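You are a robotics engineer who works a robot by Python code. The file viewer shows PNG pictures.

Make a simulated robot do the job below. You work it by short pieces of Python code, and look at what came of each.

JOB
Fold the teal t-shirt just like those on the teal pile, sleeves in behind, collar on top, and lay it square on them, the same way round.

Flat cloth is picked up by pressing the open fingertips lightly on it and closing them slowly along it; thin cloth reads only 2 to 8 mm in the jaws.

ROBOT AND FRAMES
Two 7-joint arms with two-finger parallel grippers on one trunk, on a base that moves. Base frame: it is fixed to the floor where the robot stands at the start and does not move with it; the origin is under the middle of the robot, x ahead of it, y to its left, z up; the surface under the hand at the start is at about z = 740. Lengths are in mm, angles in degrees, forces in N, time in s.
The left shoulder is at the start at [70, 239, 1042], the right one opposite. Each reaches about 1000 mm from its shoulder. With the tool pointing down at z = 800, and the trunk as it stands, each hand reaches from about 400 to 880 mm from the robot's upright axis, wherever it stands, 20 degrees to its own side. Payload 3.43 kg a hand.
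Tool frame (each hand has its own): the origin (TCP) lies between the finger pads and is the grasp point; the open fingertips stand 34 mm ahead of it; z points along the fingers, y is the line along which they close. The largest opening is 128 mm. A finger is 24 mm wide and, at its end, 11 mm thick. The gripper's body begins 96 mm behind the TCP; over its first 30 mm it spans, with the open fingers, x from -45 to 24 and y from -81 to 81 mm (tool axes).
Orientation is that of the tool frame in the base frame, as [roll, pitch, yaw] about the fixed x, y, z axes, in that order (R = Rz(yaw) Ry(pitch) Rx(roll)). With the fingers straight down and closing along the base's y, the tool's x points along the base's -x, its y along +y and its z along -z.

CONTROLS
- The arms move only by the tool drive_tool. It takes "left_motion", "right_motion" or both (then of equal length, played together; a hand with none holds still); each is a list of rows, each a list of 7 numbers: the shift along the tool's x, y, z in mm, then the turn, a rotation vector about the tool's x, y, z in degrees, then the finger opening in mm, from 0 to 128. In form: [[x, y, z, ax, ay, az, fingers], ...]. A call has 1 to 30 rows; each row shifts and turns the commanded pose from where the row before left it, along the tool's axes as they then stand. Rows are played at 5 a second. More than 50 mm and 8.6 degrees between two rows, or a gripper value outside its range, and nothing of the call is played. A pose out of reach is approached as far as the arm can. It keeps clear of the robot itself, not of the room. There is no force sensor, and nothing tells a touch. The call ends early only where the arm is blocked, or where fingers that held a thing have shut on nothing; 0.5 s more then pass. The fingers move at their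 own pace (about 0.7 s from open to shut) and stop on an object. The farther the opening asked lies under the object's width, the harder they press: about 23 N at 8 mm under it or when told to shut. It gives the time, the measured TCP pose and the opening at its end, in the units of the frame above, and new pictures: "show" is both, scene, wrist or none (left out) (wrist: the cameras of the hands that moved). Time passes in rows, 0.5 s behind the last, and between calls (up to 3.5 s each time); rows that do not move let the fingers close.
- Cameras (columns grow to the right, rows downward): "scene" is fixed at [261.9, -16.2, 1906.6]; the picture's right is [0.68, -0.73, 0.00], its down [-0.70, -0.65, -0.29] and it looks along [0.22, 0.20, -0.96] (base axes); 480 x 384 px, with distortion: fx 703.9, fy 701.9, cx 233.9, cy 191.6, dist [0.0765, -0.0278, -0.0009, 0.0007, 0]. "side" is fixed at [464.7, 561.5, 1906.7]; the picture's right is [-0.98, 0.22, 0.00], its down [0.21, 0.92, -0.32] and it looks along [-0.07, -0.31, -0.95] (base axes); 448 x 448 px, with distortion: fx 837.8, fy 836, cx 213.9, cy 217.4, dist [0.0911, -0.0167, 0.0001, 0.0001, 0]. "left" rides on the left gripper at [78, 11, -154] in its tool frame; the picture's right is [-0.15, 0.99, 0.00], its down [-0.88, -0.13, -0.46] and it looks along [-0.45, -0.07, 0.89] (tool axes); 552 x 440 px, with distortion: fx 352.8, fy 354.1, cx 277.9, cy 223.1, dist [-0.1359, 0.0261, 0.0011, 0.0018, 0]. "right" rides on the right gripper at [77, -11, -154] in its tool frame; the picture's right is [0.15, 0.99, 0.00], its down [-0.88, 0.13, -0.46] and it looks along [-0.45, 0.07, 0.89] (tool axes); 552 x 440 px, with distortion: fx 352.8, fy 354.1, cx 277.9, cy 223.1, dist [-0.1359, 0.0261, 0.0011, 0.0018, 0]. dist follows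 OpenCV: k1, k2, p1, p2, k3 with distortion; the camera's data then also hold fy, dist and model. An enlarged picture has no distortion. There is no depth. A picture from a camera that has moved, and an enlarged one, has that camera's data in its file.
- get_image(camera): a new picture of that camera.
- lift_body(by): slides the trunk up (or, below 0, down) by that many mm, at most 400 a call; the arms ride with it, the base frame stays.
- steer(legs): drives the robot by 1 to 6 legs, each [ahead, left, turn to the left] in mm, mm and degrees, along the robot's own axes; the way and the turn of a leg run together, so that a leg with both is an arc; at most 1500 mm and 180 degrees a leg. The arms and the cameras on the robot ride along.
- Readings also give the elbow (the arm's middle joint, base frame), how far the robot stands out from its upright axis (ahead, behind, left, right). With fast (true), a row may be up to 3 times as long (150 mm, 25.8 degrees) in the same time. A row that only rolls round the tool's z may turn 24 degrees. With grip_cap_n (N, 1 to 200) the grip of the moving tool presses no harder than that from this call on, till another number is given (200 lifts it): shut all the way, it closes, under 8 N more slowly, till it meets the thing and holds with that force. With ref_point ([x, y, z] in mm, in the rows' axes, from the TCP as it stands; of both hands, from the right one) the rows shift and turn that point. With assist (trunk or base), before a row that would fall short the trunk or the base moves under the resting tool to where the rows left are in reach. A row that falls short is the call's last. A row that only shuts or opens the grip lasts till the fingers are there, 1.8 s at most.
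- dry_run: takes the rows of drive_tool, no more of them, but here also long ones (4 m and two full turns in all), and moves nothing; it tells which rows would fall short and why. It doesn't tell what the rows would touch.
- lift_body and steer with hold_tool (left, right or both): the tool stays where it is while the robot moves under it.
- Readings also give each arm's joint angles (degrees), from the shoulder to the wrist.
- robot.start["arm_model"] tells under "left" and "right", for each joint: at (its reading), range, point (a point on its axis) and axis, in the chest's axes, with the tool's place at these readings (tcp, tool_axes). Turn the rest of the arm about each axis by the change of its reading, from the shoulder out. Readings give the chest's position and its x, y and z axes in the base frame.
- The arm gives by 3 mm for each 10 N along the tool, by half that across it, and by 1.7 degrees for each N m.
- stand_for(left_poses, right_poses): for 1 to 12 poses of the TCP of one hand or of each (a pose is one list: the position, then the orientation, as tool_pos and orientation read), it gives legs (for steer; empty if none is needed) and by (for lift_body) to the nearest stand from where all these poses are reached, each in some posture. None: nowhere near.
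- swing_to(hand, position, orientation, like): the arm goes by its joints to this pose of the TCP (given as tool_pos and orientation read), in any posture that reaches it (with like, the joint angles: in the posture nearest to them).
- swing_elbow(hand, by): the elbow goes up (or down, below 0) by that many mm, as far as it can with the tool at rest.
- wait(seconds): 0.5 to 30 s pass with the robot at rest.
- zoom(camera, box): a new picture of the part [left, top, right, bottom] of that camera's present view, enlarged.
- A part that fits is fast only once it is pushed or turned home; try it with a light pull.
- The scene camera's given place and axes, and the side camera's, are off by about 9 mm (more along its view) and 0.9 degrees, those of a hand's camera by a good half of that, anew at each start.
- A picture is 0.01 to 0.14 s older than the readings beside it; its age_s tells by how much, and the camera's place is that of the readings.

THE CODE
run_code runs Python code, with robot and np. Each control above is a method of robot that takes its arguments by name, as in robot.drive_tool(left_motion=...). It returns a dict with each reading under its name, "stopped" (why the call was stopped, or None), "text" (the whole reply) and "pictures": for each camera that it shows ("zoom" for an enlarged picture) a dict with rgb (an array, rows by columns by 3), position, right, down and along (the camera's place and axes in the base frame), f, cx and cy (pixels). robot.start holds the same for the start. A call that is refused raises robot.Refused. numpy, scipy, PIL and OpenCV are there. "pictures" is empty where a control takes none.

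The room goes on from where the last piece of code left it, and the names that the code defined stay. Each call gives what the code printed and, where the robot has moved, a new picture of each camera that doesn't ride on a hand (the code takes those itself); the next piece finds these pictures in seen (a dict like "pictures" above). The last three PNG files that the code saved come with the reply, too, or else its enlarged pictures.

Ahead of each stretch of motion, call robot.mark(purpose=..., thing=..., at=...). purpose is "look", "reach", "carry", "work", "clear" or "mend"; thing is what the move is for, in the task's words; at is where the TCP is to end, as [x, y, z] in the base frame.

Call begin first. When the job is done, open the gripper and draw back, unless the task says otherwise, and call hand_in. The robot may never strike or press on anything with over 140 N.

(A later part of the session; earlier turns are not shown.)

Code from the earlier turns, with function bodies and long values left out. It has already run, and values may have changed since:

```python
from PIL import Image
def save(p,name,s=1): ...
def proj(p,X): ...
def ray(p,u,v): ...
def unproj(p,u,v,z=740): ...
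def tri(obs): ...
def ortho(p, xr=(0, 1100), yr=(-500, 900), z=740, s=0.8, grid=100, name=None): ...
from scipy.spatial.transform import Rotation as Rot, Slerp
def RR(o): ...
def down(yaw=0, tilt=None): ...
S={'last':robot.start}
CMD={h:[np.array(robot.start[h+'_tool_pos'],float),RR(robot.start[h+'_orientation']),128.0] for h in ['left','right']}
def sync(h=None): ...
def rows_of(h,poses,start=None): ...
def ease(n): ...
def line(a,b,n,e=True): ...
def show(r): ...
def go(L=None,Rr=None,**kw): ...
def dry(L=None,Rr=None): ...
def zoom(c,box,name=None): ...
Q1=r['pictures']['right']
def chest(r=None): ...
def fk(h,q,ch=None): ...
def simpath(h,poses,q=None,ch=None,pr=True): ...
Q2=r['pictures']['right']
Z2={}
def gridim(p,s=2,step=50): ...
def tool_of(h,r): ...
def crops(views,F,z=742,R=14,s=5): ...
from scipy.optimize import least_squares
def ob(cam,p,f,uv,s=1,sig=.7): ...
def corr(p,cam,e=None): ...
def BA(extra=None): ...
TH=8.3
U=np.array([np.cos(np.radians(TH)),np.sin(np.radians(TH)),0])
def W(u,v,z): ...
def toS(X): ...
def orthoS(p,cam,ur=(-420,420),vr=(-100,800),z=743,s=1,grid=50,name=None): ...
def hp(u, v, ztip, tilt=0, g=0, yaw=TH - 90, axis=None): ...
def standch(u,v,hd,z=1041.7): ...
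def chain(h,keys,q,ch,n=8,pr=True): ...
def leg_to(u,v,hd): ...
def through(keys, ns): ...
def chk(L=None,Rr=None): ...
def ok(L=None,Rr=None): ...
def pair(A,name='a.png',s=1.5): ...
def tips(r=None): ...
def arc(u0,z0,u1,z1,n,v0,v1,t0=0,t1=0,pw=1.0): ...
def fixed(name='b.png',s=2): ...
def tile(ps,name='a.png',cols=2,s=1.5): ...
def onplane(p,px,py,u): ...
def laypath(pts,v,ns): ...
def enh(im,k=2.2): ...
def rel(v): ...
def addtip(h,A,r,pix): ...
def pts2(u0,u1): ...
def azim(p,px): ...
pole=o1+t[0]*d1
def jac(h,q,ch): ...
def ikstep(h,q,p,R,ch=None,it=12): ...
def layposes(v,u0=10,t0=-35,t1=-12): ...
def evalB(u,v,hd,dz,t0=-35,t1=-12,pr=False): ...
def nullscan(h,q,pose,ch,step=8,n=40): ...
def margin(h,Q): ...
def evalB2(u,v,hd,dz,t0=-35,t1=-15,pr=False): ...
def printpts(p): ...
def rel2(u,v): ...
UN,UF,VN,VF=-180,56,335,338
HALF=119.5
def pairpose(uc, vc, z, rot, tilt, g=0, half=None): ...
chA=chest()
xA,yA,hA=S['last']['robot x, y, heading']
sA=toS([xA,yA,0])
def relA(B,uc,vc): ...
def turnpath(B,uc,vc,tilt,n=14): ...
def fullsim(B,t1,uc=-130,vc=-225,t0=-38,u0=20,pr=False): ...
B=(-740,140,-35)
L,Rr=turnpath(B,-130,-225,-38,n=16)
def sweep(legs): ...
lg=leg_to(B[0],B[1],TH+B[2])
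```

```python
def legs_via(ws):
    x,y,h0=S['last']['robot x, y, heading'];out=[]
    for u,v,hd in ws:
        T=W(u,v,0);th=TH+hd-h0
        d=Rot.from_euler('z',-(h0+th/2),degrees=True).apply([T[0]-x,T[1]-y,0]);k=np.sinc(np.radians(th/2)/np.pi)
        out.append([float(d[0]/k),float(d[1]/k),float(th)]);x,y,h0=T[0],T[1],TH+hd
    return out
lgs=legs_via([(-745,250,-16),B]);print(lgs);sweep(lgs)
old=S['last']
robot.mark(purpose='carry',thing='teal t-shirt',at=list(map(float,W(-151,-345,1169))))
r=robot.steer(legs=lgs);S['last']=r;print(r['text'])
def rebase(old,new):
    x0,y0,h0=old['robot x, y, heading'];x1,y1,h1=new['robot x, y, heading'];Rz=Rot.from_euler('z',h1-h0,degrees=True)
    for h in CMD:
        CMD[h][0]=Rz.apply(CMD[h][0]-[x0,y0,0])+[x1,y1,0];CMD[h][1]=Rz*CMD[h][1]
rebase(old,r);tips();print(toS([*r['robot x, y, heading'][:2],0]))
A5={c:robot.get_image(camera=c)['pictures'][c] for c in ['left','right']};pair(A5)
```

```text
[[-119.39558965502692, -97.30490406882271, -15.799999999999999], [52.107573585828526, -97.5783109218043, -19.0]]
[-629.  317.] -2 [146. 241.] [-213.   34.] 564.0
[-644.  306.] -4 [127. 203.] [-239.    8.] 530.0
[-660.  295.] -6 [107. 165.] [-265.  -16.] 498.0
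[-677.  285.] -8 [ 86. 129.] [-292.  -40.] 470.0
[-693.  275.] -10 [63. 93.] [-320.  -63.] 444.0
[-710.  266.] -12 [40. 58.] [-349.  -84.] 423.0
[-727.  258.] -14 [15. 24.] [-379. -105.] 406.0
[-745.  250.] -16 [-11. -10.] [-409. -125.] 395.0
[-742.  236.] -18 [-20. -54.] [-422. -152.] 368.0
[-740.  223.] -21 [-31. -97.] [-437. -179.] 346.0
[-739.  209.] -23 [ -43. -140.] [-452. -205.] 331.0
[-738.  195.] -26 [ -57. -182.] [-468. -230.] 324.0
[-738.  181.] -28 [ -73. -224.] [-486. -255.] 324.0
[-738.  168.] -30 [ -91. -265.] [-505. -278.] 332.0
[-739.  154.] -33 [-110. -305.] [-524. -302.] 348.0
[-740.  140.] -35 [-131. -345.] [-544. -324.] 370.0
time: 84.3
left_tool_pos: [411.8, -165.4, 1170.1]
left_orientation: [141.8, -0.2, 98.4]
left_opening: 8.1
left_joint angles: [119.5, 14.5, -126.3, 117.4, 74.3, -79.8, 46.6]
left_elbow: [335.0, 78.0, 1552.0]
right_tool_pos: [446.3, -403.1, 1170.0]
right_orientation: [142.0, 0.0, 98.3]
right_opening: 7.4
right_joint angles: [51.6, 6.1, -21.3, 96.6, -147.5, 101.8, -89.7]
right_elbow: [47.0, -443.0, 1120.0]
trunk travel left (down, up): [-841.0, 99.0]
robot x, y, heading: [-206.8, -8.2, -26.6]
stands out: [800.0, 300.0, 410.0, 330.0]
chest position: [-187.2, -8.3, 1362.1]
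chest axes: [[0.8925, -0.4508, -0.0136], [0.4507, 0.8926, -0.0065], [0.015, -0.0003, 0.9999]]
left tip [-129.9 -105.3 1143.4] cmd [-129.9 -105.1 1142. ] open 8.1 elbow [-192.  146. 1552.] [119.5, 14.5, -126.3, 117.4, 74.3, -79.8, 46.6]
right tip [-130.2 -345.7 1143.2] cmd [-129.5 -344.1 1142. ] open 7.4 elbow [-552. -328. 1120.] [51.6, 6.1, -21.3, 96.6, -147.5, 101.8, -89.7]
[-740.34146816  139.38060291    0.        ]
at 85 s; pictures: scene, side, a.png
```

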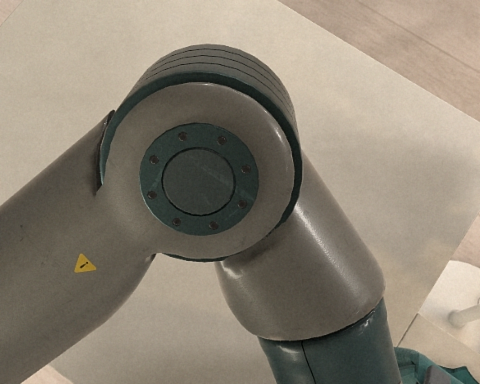

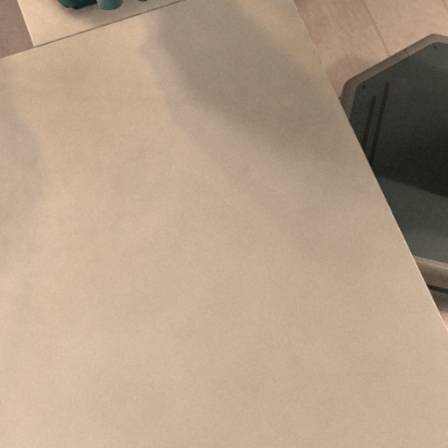

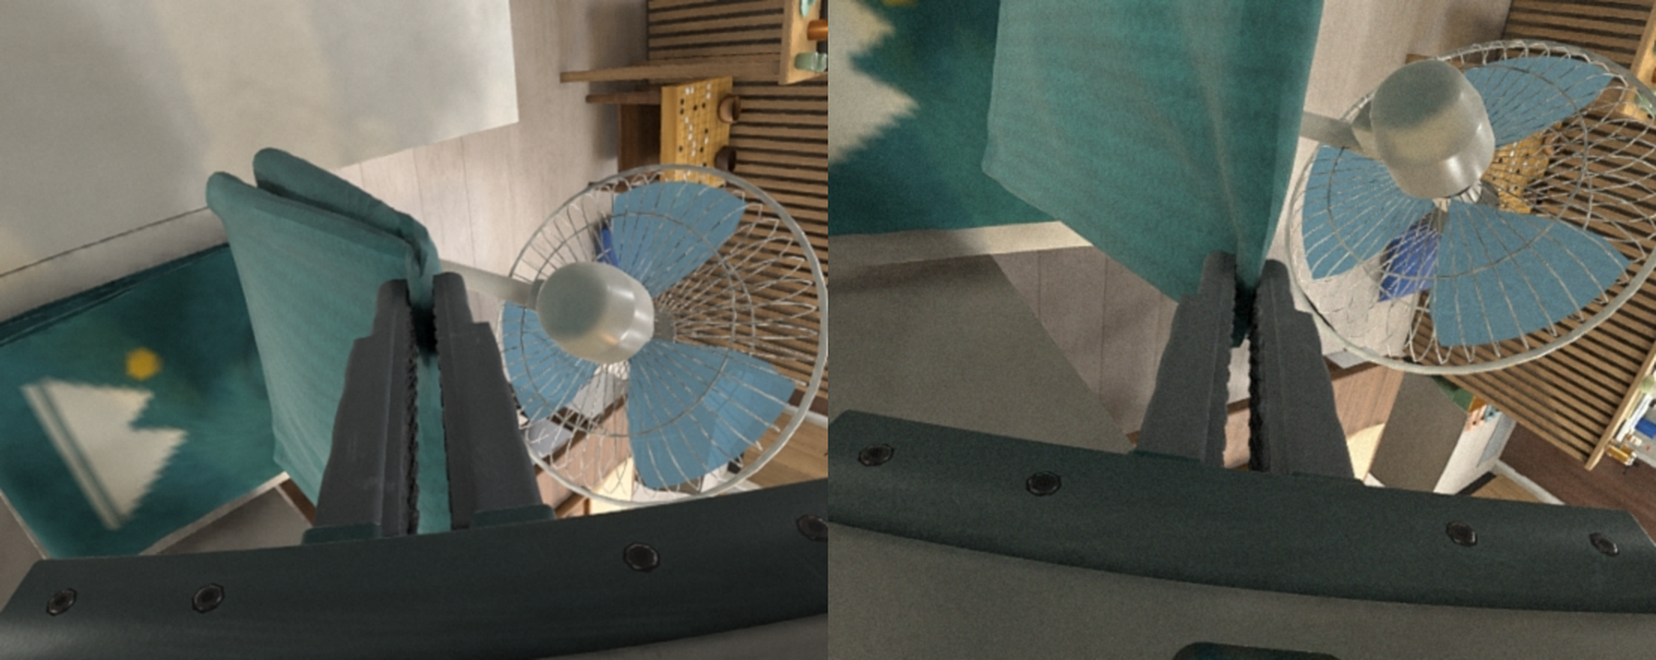

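```python
cl,cr=corr(A5['left'],'left'),corr(A5['right'],'right')
f=lambda x,y,o=0:((x-o+.5)/1.5-.5,(y+.5)/1.5-.5)
X,e=tri([(cl,*f(578,305)),(cr,*f(1410,103,828))]);print('motor rear',toS(X).round(),e)
rim=[(cl,f(x,y)) for x,y in [(665,165),(750,188),(815,270),(826,360),(790,437),(720,492),(620,500),(540,452),(499,340),(520,265),(585,189)]]+[(cr,f(x,y,828)) for x,y in [(1520,40),(1620,62),(1600,315),(1520,358),(1420,373),(1335,345),(1290,270),(1302,175),(1345,115)]]
def res(x):
    c=x[:3];n=np.array([np.cos(x[3])*np.cos(x[4]),np.sin(x[3])*np.cos(x[4]),np.sin(x[4])]);r=[]
    for p,uv in rim:
        o,d=ray(p,*uv);t=((c-o)@n)/(d@n);r.append(np.linalg.norm(o+t*d-c)-x[5])
    return r
s=least_squares(res,[*W(300,-380,1000),-.5,0,200]);c=s.x[:3];n=np.array([np.cos(s.x[3]),np.sin(s.x[3]),0]);t=np.array([-n[1],n[0],0])
print('cage',toS(c).round(),np.degrees(s.x[3:5]).round(),s.x[5].round(),np.abs(s.fun).max().round(1),toS(c+t*s.x[5]).round(),toS(c-t*s.x[5]).round())
X,e=tri([(cl,*f(276,461)),(cr,*f(983,168,828))]);print('hem right corner',toS(X).round(),e)
X,e=tri([(cl,*f(142,364)),(corr(Q1,'right'),226,28),(corr(Q2,'right'),235,205)]);print('pile sun',toS(X).round(),e)
zl=zoom('left',[0,130,230,380]);zr=zoom('right',[0,60,230,260])
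Image.fromarray(np.hstack([orthoS(q,c_,(-420,80),(-520,-80),z=774,s=1.6) for q,c_ in [(zl,'left'),(Z2['c'],'right')]])).save('b.png')
tile([zl,zr,zoom('left',[120,80,320,240]),zoom('side',[40,0,170,60])])
```

```text
motor rear [ 175. -268.  986.] [np.float64(4.270000766498607), np.float64(4.270000766498552)]
cage [ 284. -343.  988.] [-24.   0.] 208.0 6.5 [ 397. -168.  988.] [ 172. -518.  988.]
hem right corner [-141. -367.  839.] [np.float64(12.220679538546106), np.float64(12.22067953854617)]
pile sun [-207. -235.  775.] [np.float64(0.9032571445863593), np.float64(0.668092604267905), np.float64(0.6924545726333526)]
at 87 s; pictures: b.png, a.png
```

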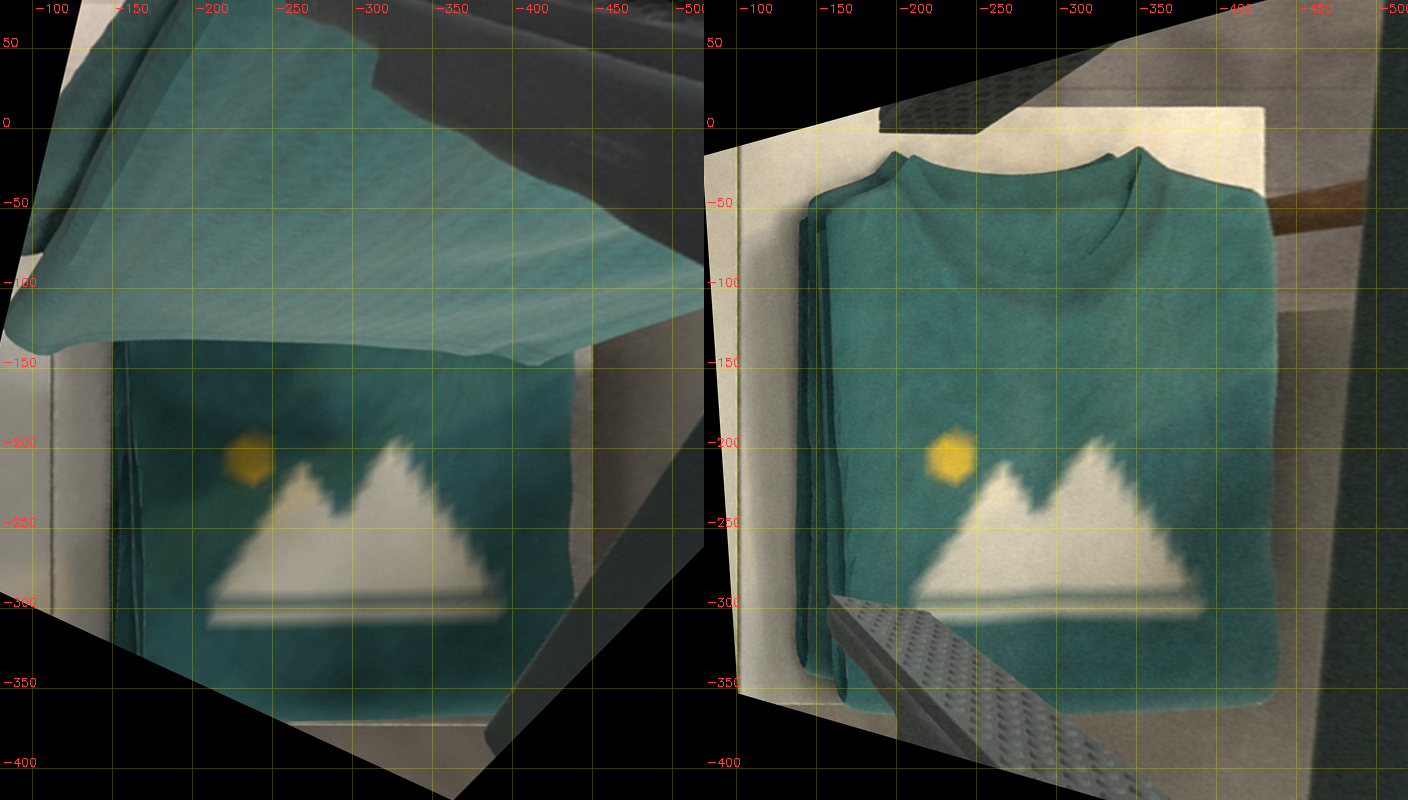

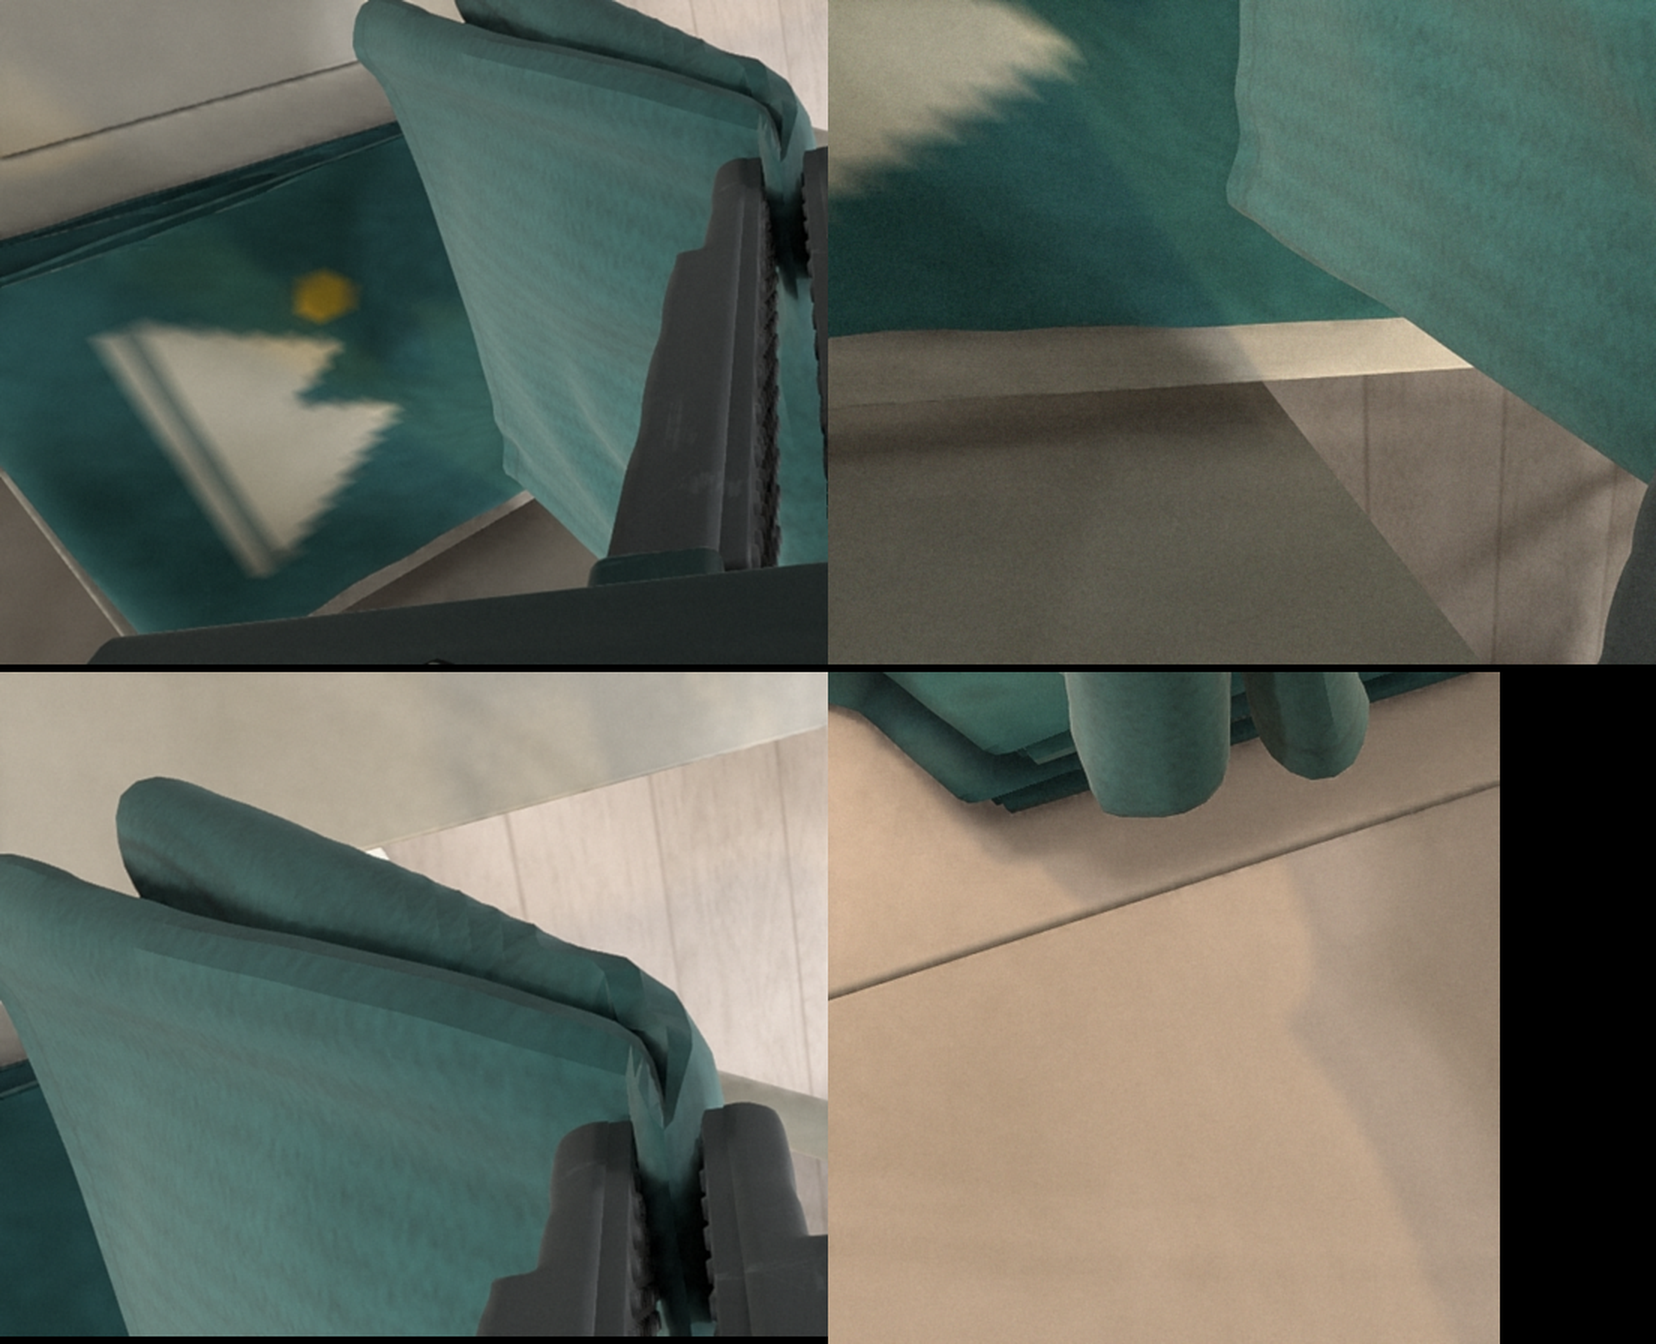

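```python
ROT=-88.8
def vc(u): return -302+(u+343)*np.tan(np.radians(1.2))
def pp(u,z,t,g=0,dv=0): return pairpose(u,vc(u)+dv,z,ROT,t,g)
keys=[[tuple(CMD['left']),tuple(CMD['right'])],pp(0,1140,-44,dv=14),pp(40,1122,-45),pp(10,1088,-44),pp(-50,1040,-41),pp(-140,970,-36),pp(-230,897,-31),pp(-305,833,-27),pp(-338,803,-25)]
ns=[6,3,3,3,4,4,4,3]
LL=through([k[0] for k in keys],ns);RRr=through([k[1] for k in keys],ns)
chk(LL,RRr);ok(LL,RRr)
```

```text
left 30 step 29.0 1.4 elbow v -18.0 142.0 q [  80.   -9. -132.   87.   60.  -79.   28.] [ 118.   15. -127.  113.   73.  -71.   65.]
right 30 step 29.0 1.4 elbow v -330.0 -308.0 q [  19.   -3.  -22.   45. -148.   67. -109.] [  68.   23.  -19.   94. -145.   97.  -92.]
every row is in reach
at 87 s; pictures: scene, side
```

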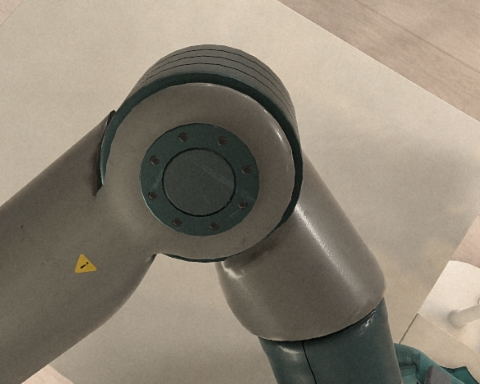

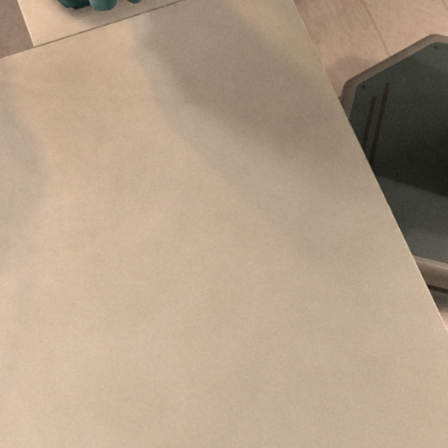

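```python
robot.mark(purpose='carry',thing='teal t-shirt onto the teal pile',at=list(map(float,RRr[-1][0])))
r=go(LL[:9],RRr[:9]);tips()
if not r['stopped'] and toS(r['right_elbow'])[1]>-370:
    r=go(LL[9:17],RRr[9:17],show='wrist');tips();A6=r['pictures'];pair(A6)
    tile([zoom('scene',[380,300,480,384]),zoom('side',[20,0,170,60])],'b.png')
```

```text
time 90.6; stopped None; left_tool_pos [584.1, -209.6, 1146.9]; left_orientation [134.8, -0.2, 99.6]; left_opening 8.1; right_tool_pos [622.3, -447.0, 1147.1]; right_orientation [135.0, 0.1, 99.6]; right_opening 7.4; 
left tip [  37.3 -173.5 1122.9] cmd [  37.5 -174.5 1122. ] open 8.1 elbow [-165.  128. 1468.] [107.1, 14.5, -124.3, 87.2, 63.5, -77.2, 26.0]
right tip [  40.8 -414.  1123.1] cmd [  42.5 -413.5 1122. ] open 7.4 elbow [-483. -325. 1229.] [68.2, 1.2, -28.6, 48.3, -139.7, 66.5, -105.1]
time 92.8; stopped None; left_tool_pos [454.2, -231.1, 1032.3]; left_orientation [141.3, -0.1, 99.5]; left_opening 8.1; right_tool_pos [493.3, -468.7, 1033.0]; right_orientation [141.4, 0.2, 99.5]; right_opening 7.4; 
left tip [ -97.2 -176.1 1005.8] cmd [ -96.8 -177.3 1005.6] open 8.1 elbow [-176.   83. 1408.] [98.7, 8.7, -124.6, 97.1, 61.7, -80.7, 43.4]
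right tip [ -92.8 -417.  1006.4] cmd [ -91.8 -416.3 1005.6] open 7.4 elbow [-589. -350. 1105.] [48.7, 12.1, -27.8, 76.1, -141.8, 76.5, -99.9]
at 94 s; pictures: scene, side, a.png, b.png
```

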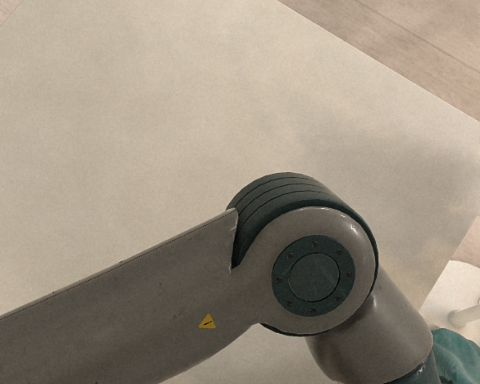

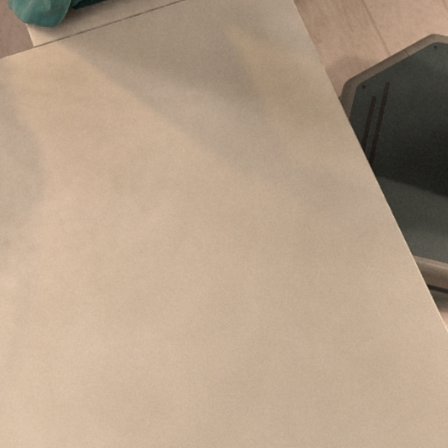

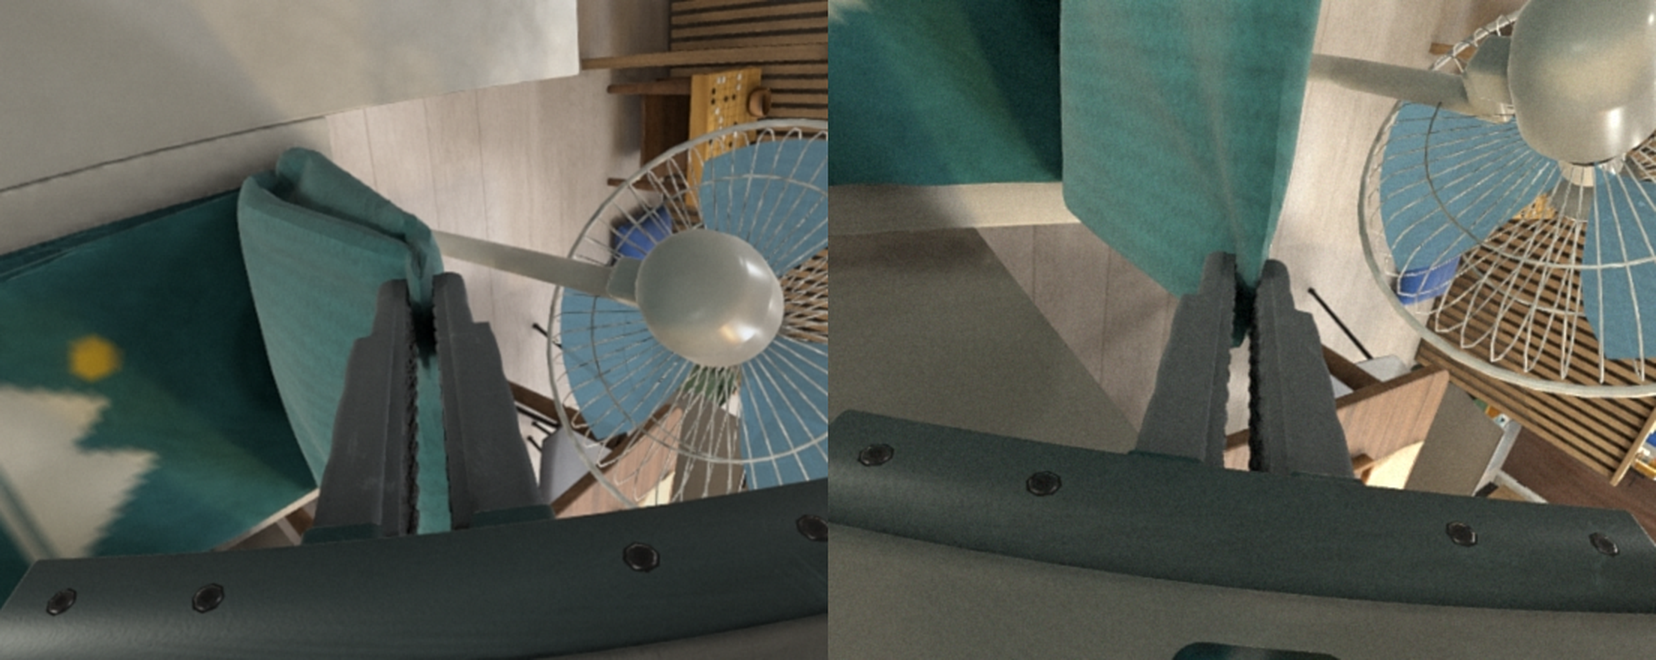

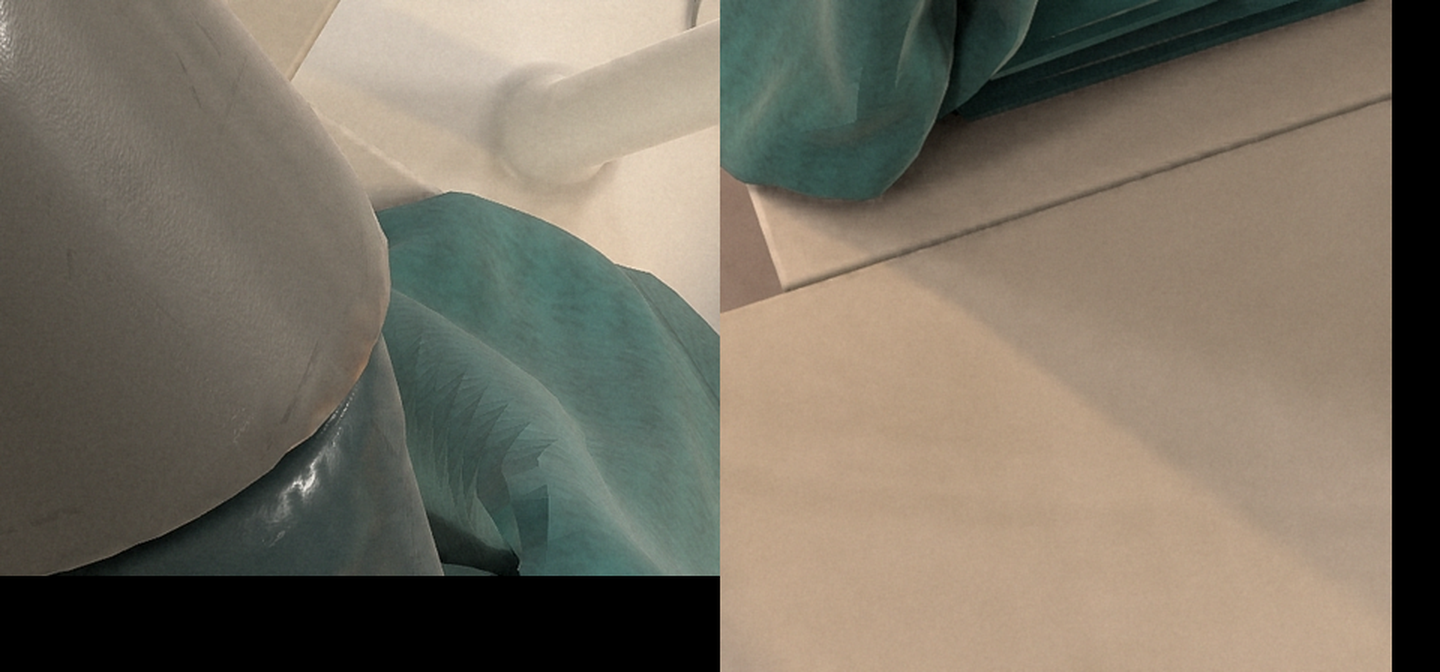

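```python
chk(LL[17:],RRr[17:])
o=simpath('right',RRr[17:],pr=False)
if min(toS(x[1])[1] for x in o)>-385:
    r=go(LL[17:],RRr[17:],show='wrist');tips();A6=r['pictures'];pair(A6)
    Image.fromarray(np.hstack([orthoS(A6[h],h,(-420,80),(-520,-80),z=790,s=1.6) for h in ['left','right']])).save('b.png')
    tile([zoom('scene',[380,300,480,384]),zoom('side',[20,0,170,60])],'c.png')
```

```text
left 13 step 29.0 1.3 elbow v 1.0 74.0 q [  76.   -6. -126.   93.   57.  -81.   45.] [  97.    8. -124.   99.   62.  -80.   61.]
right 13 step 29.0 1.3 elbow v -357.0 -349.0 q [  22.   13.  -28.   78. -142.   75. -101.] [  46.   28.  -27.   93. -141.   79.  -99.]
time 97.5; stopped None; left_tool_pos [221.6, -269.0, 832.5]; left_orientation [154.8, 0.0, 99.5]; left_opening 8.1; right_tool_pos [259.0, -508.3, 834.8]; right_orientation [155.1, 0.3, 99.5]; right_opening 7.4; 
left tip [-339.6 -180.2  801.7] cmd [-340.5 -182.4  803. ] open 8.1 elbow [-257.    3. 1237.] [75.6, -6.3, -126.0, 93.6, 56.3, -80.3, 61.7]
right tip [-337.3 -422.6  804. ] cmd [-335.5 -421.4  803. ] open 7.4 elbow [-794. -351. 1016.] [21.7, 28.8, -27.0, 94.1, -140.6, 75.3, -100.4]
at 97 s; pictures: scene, side, a.png, b.png, c.png
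```

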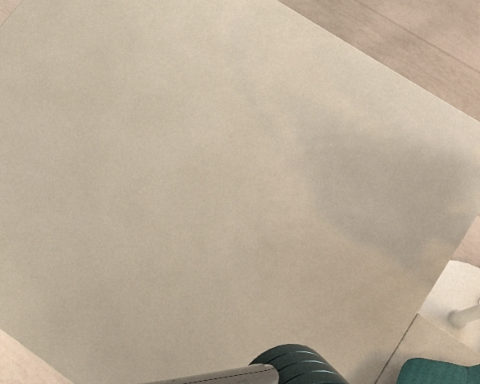

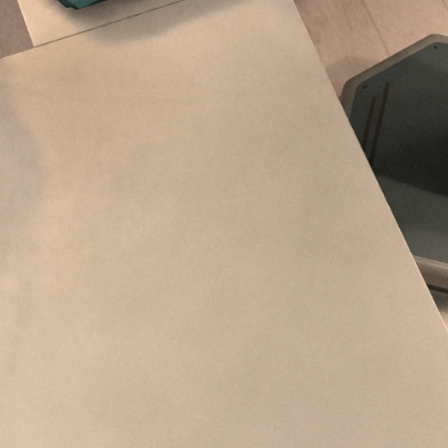

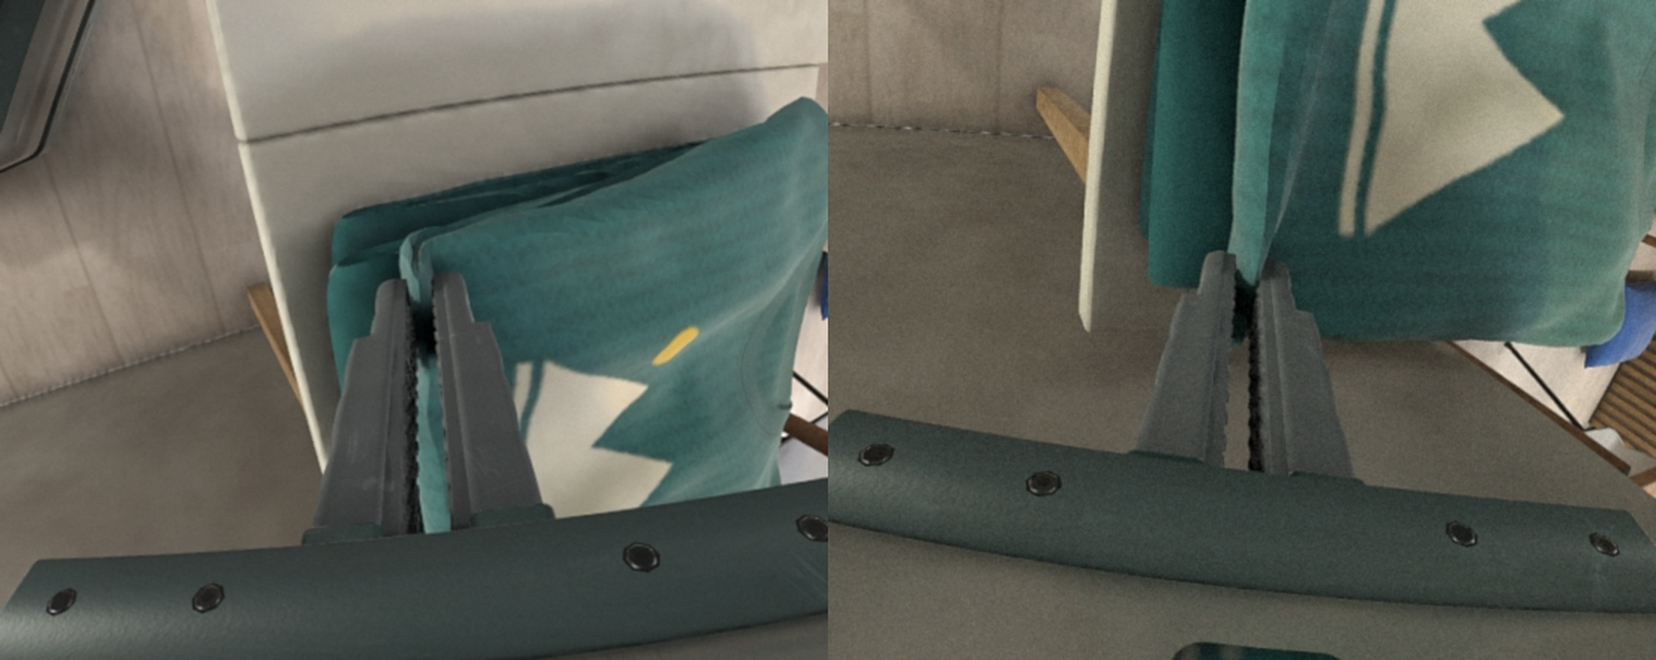

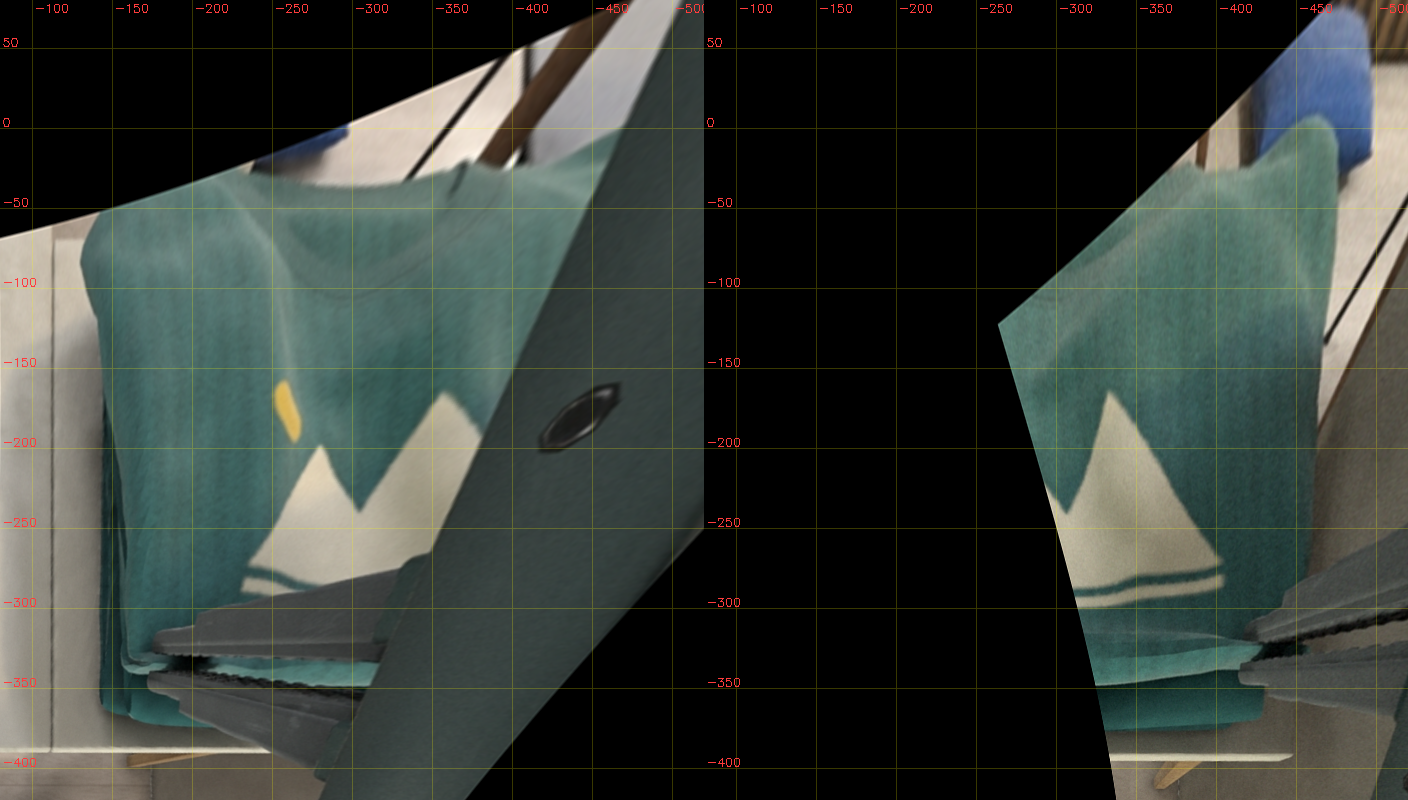

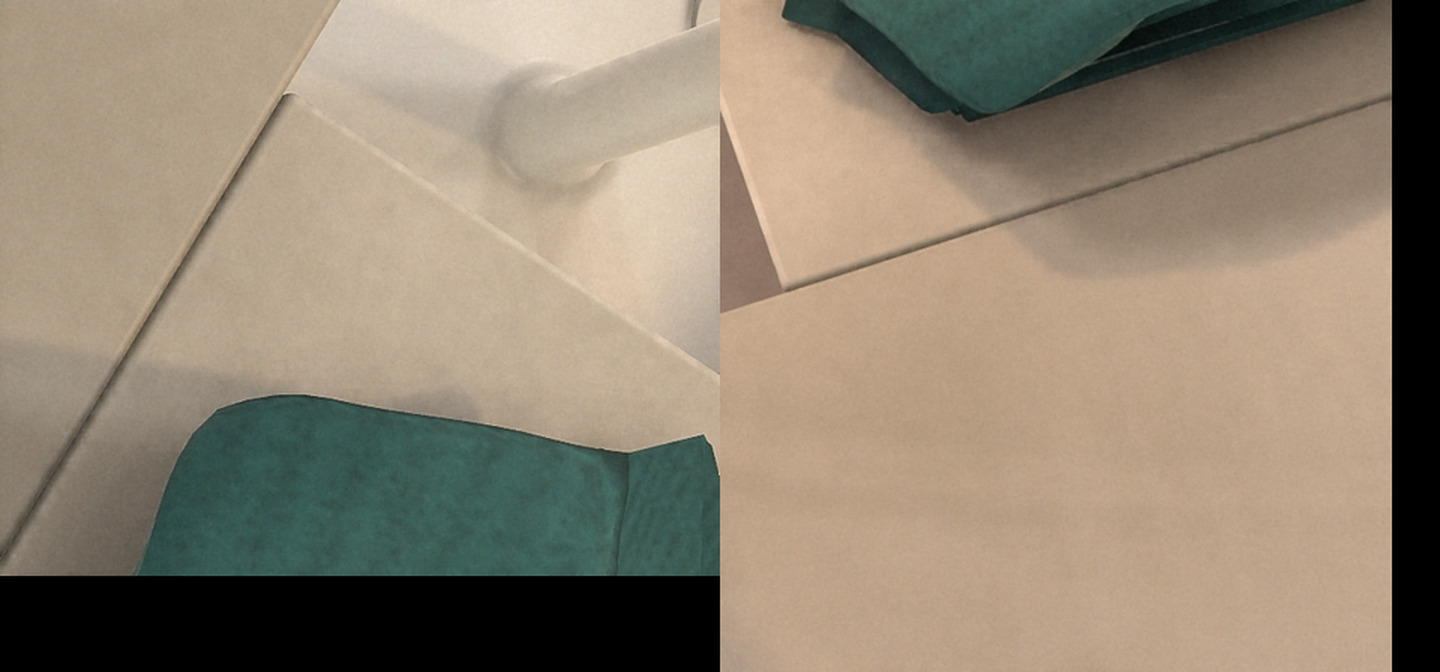

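```python
cl,cr=corr(A6['left'],'left'),corr(A6['right'],'right')
for nm,a_,b_ in [('bigpeak',(672,461),(1564,118)),('valley',(594,446),(1483,20))]:
    X,e=tri([(cl,*f(*a_)),(cr,*f(*b_,828))]);print(nm,toS(X).round(),np.round(e,1))
zl=zoom('left',[260,40,552,350]);zr=zoom('right',[260,0,552,260]);zl2=zoom('left',[200,70,480,230]);zr2=zoom('right',[180,100,360,250])
tile([zl,zr,zl2,zr2])
zs=zoom('scene',[380,300,480,384]);zd=zoom('side',[20,0,170,60])
X,e=tri([(corr(zs,'scene'),265/1.5,398/1.5),(corr(zd,'side'),(975-720)/1.5,108/1.5)]);print('left shoulder',toS(X).round(),e)
Image.fromarray(np.hstack([orthoS(zs,'scene',(-200,50),(-300,-80),z=790,s=3),orthoS(zd,'side',(-200,50),(-300,-80),z=790,s=3)])).save('b.png')
```

```text
bigpeak [-184. -335.  804.] [0. 0.]
valley [-239. -306.  789.] [1. 1.]
left shoulder [ -51. -142.  776.] [np.float64(5.0676276603204045), np.float64(5.067627660320289)]
at 97 s; pictures: a.png, b.png
```

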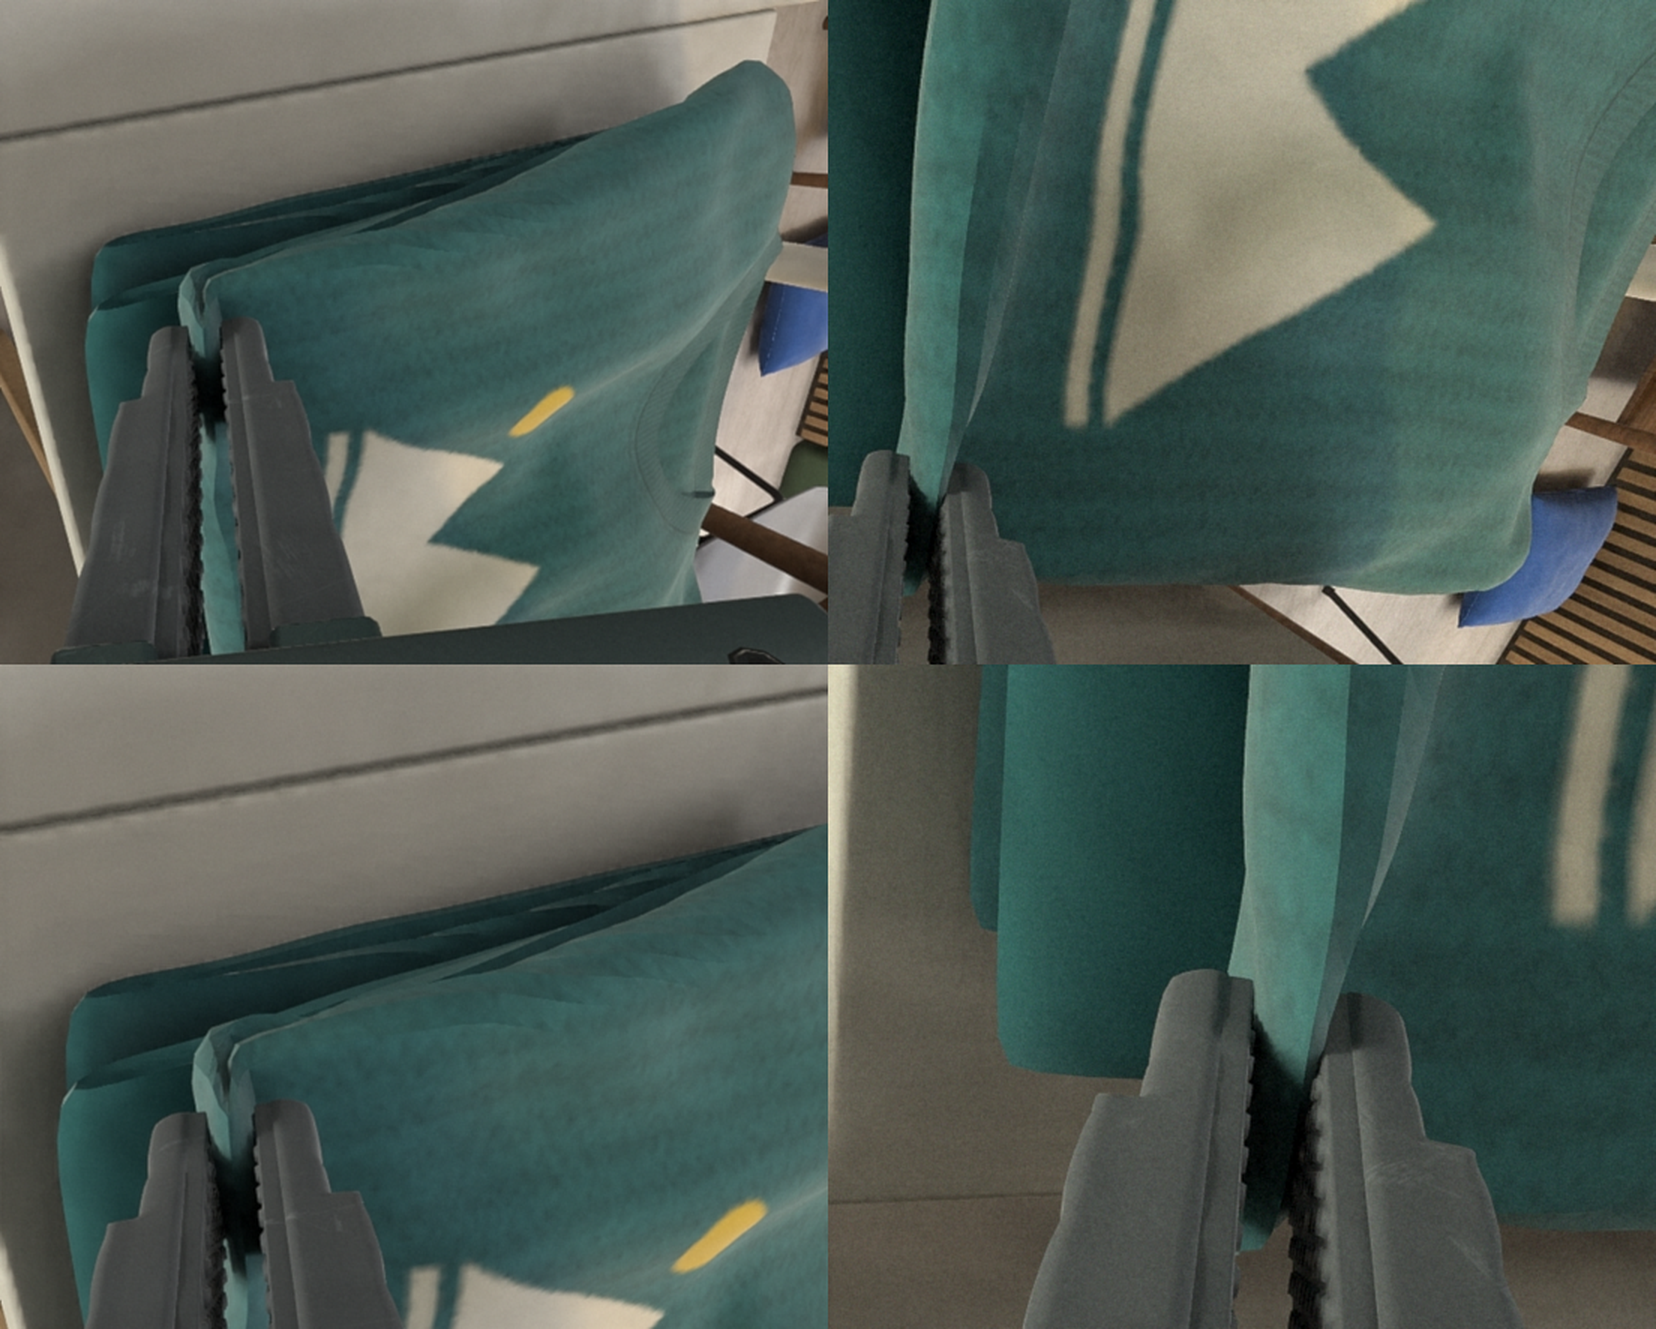

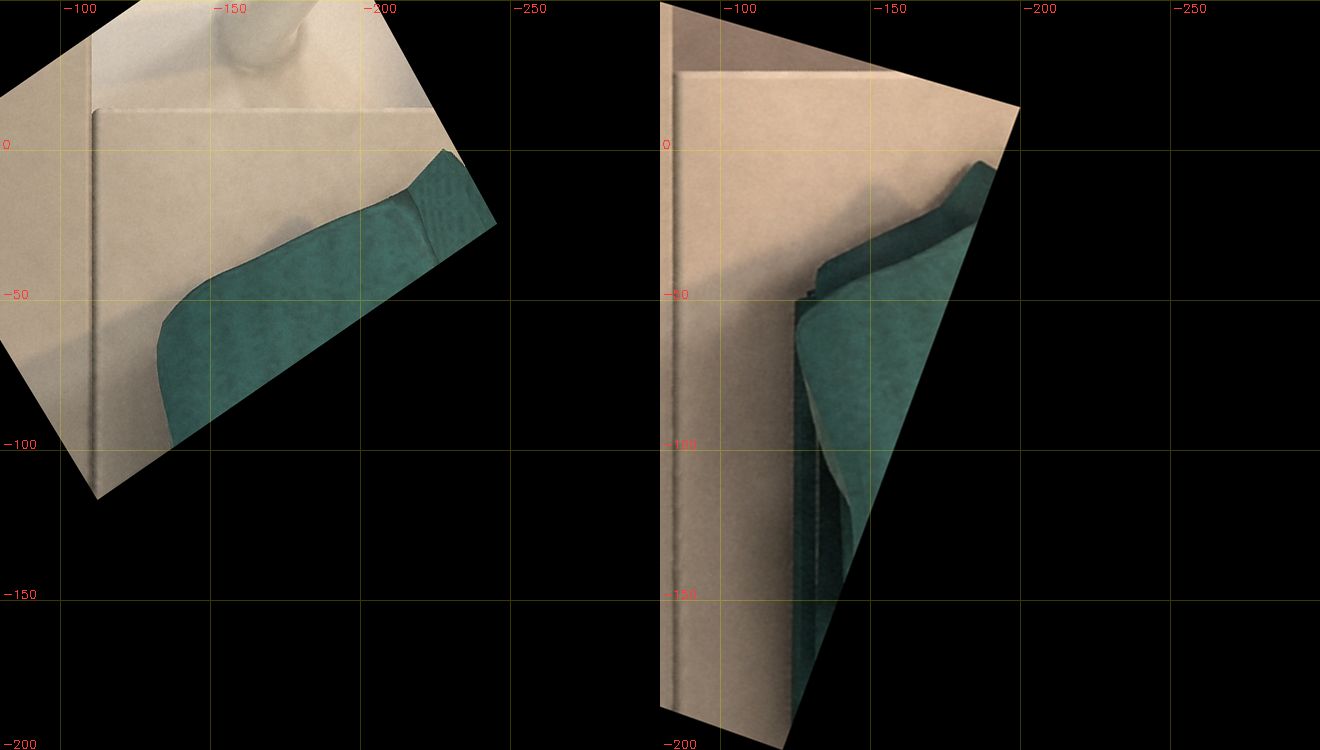

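```python
ks=[pp(-343,799,-27),pp(-346,796,-29),pp(-347,796,-29,g=22),pp(-351,800,-29,g=36),pp(-360,814,-29,g=42),pp(-372,838,-28,g=48)]
L=[k[0] for k in ks];Rr=[k[1] for k in ks]
L2=through([L[-1],hp(-360,-170,895,-24,g=75),hp(-240,-150,1000,-8,g=128)],[2,6])
R2=through([Rr[-1],hp(-385,-400,895,-28,g=75),hp(-380,-350,1000,-30,g=128)],[2,6])
chk(L+L2,Rr+R2)
if ok(L+L2,Rr+R2):
    robot.mark(purpose='carry',thing='teal t-shirt onto the teal pile',at=list(map(float,Rr[1][0])))
    r=go(L[:2],Rr[:2]);tips()
    robot.mark(purpose='clear',thing='teal t-shirt',at=list(map(float,R2[-1][0])))
    r=go(L[2:]+L2,Rr[2:]+R2,show='wrist');tips();A7=r['pictures'];pair(A7)
    Image.fromarray(np.hstack([orthoS(A7[h],h,(-420,80),(-520,-80),z=790,s=1.8) for h in ['left','right']])).save('b.png')
```

```text
left 14 step 32.7 3.1 elbow v -19.0 137.0 q [  74.  -10. -128.   92.   55.  -87.   35.] [  94.   18. -109.  111.   81.  -76.   66.]
right 14 step 34.5 2.0 elbow v -385.0 -345.0 q [  17.   29.  -26.   94. -140.   70. -102.] [  25.   35.  -22.  127. -134.   98.  -80.]
every row is in reach
time 99.1; stopped None; left_tool_pos [212.2, -270.9, 825.4]; left_orientation [150.9, -0.1, 99.5]; left_opening 8.1; right_tool_pos [248.5, -509.5, 826.6]; right_orientation [151.2, 0.2, 99.6]; right_opening 7.4; 
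left tip [-347.1 -180.7  795.7] cmd [-348.5 -182.6  796. ] open 8.1 elbow [-272.    0. 1213.] [72.0, -7.7, -124.9, 92.0, 52.5, -86.1, 62.2]
right tip [-345.8 -422.1  796.8] cmd [-343.5 -421.5  796. ] open 7.4 elbow [-817. -345. 1011.] [18.2, 30.0, -25.4, 95.3, -139.5, 69.9, -102.1]
time 102.0; stopped None; left_tool_pos [325.3, -221.3, 1033.5]; left_orientation [171.9, -0.2, 98.5]; left_opening 128.0; right_tool_pos [201.3, -442.6, 1029.1]; right_orientation [150.1, 0.1, 98.0]; right_opening 128.0; 
left tip [-239.8 -148.2  999.8] cmd [-240. -150. 1000.] open 128.0 elbow [-145.  142. 1361.] [91.0, 18.2, -105.4, 106.1, 79.3, -80.4, 34.9]
right tip [-382.3 -349.5  999.6] cmd [-380. -350. 1000.] open 128.0 elbow [-808. -380. 1040.] [23.6, 33.2, -20.6, 128.2, -134.7, 98.9, -80.3]
at 102 s; pictures: scene, side, a.png, b.png
```

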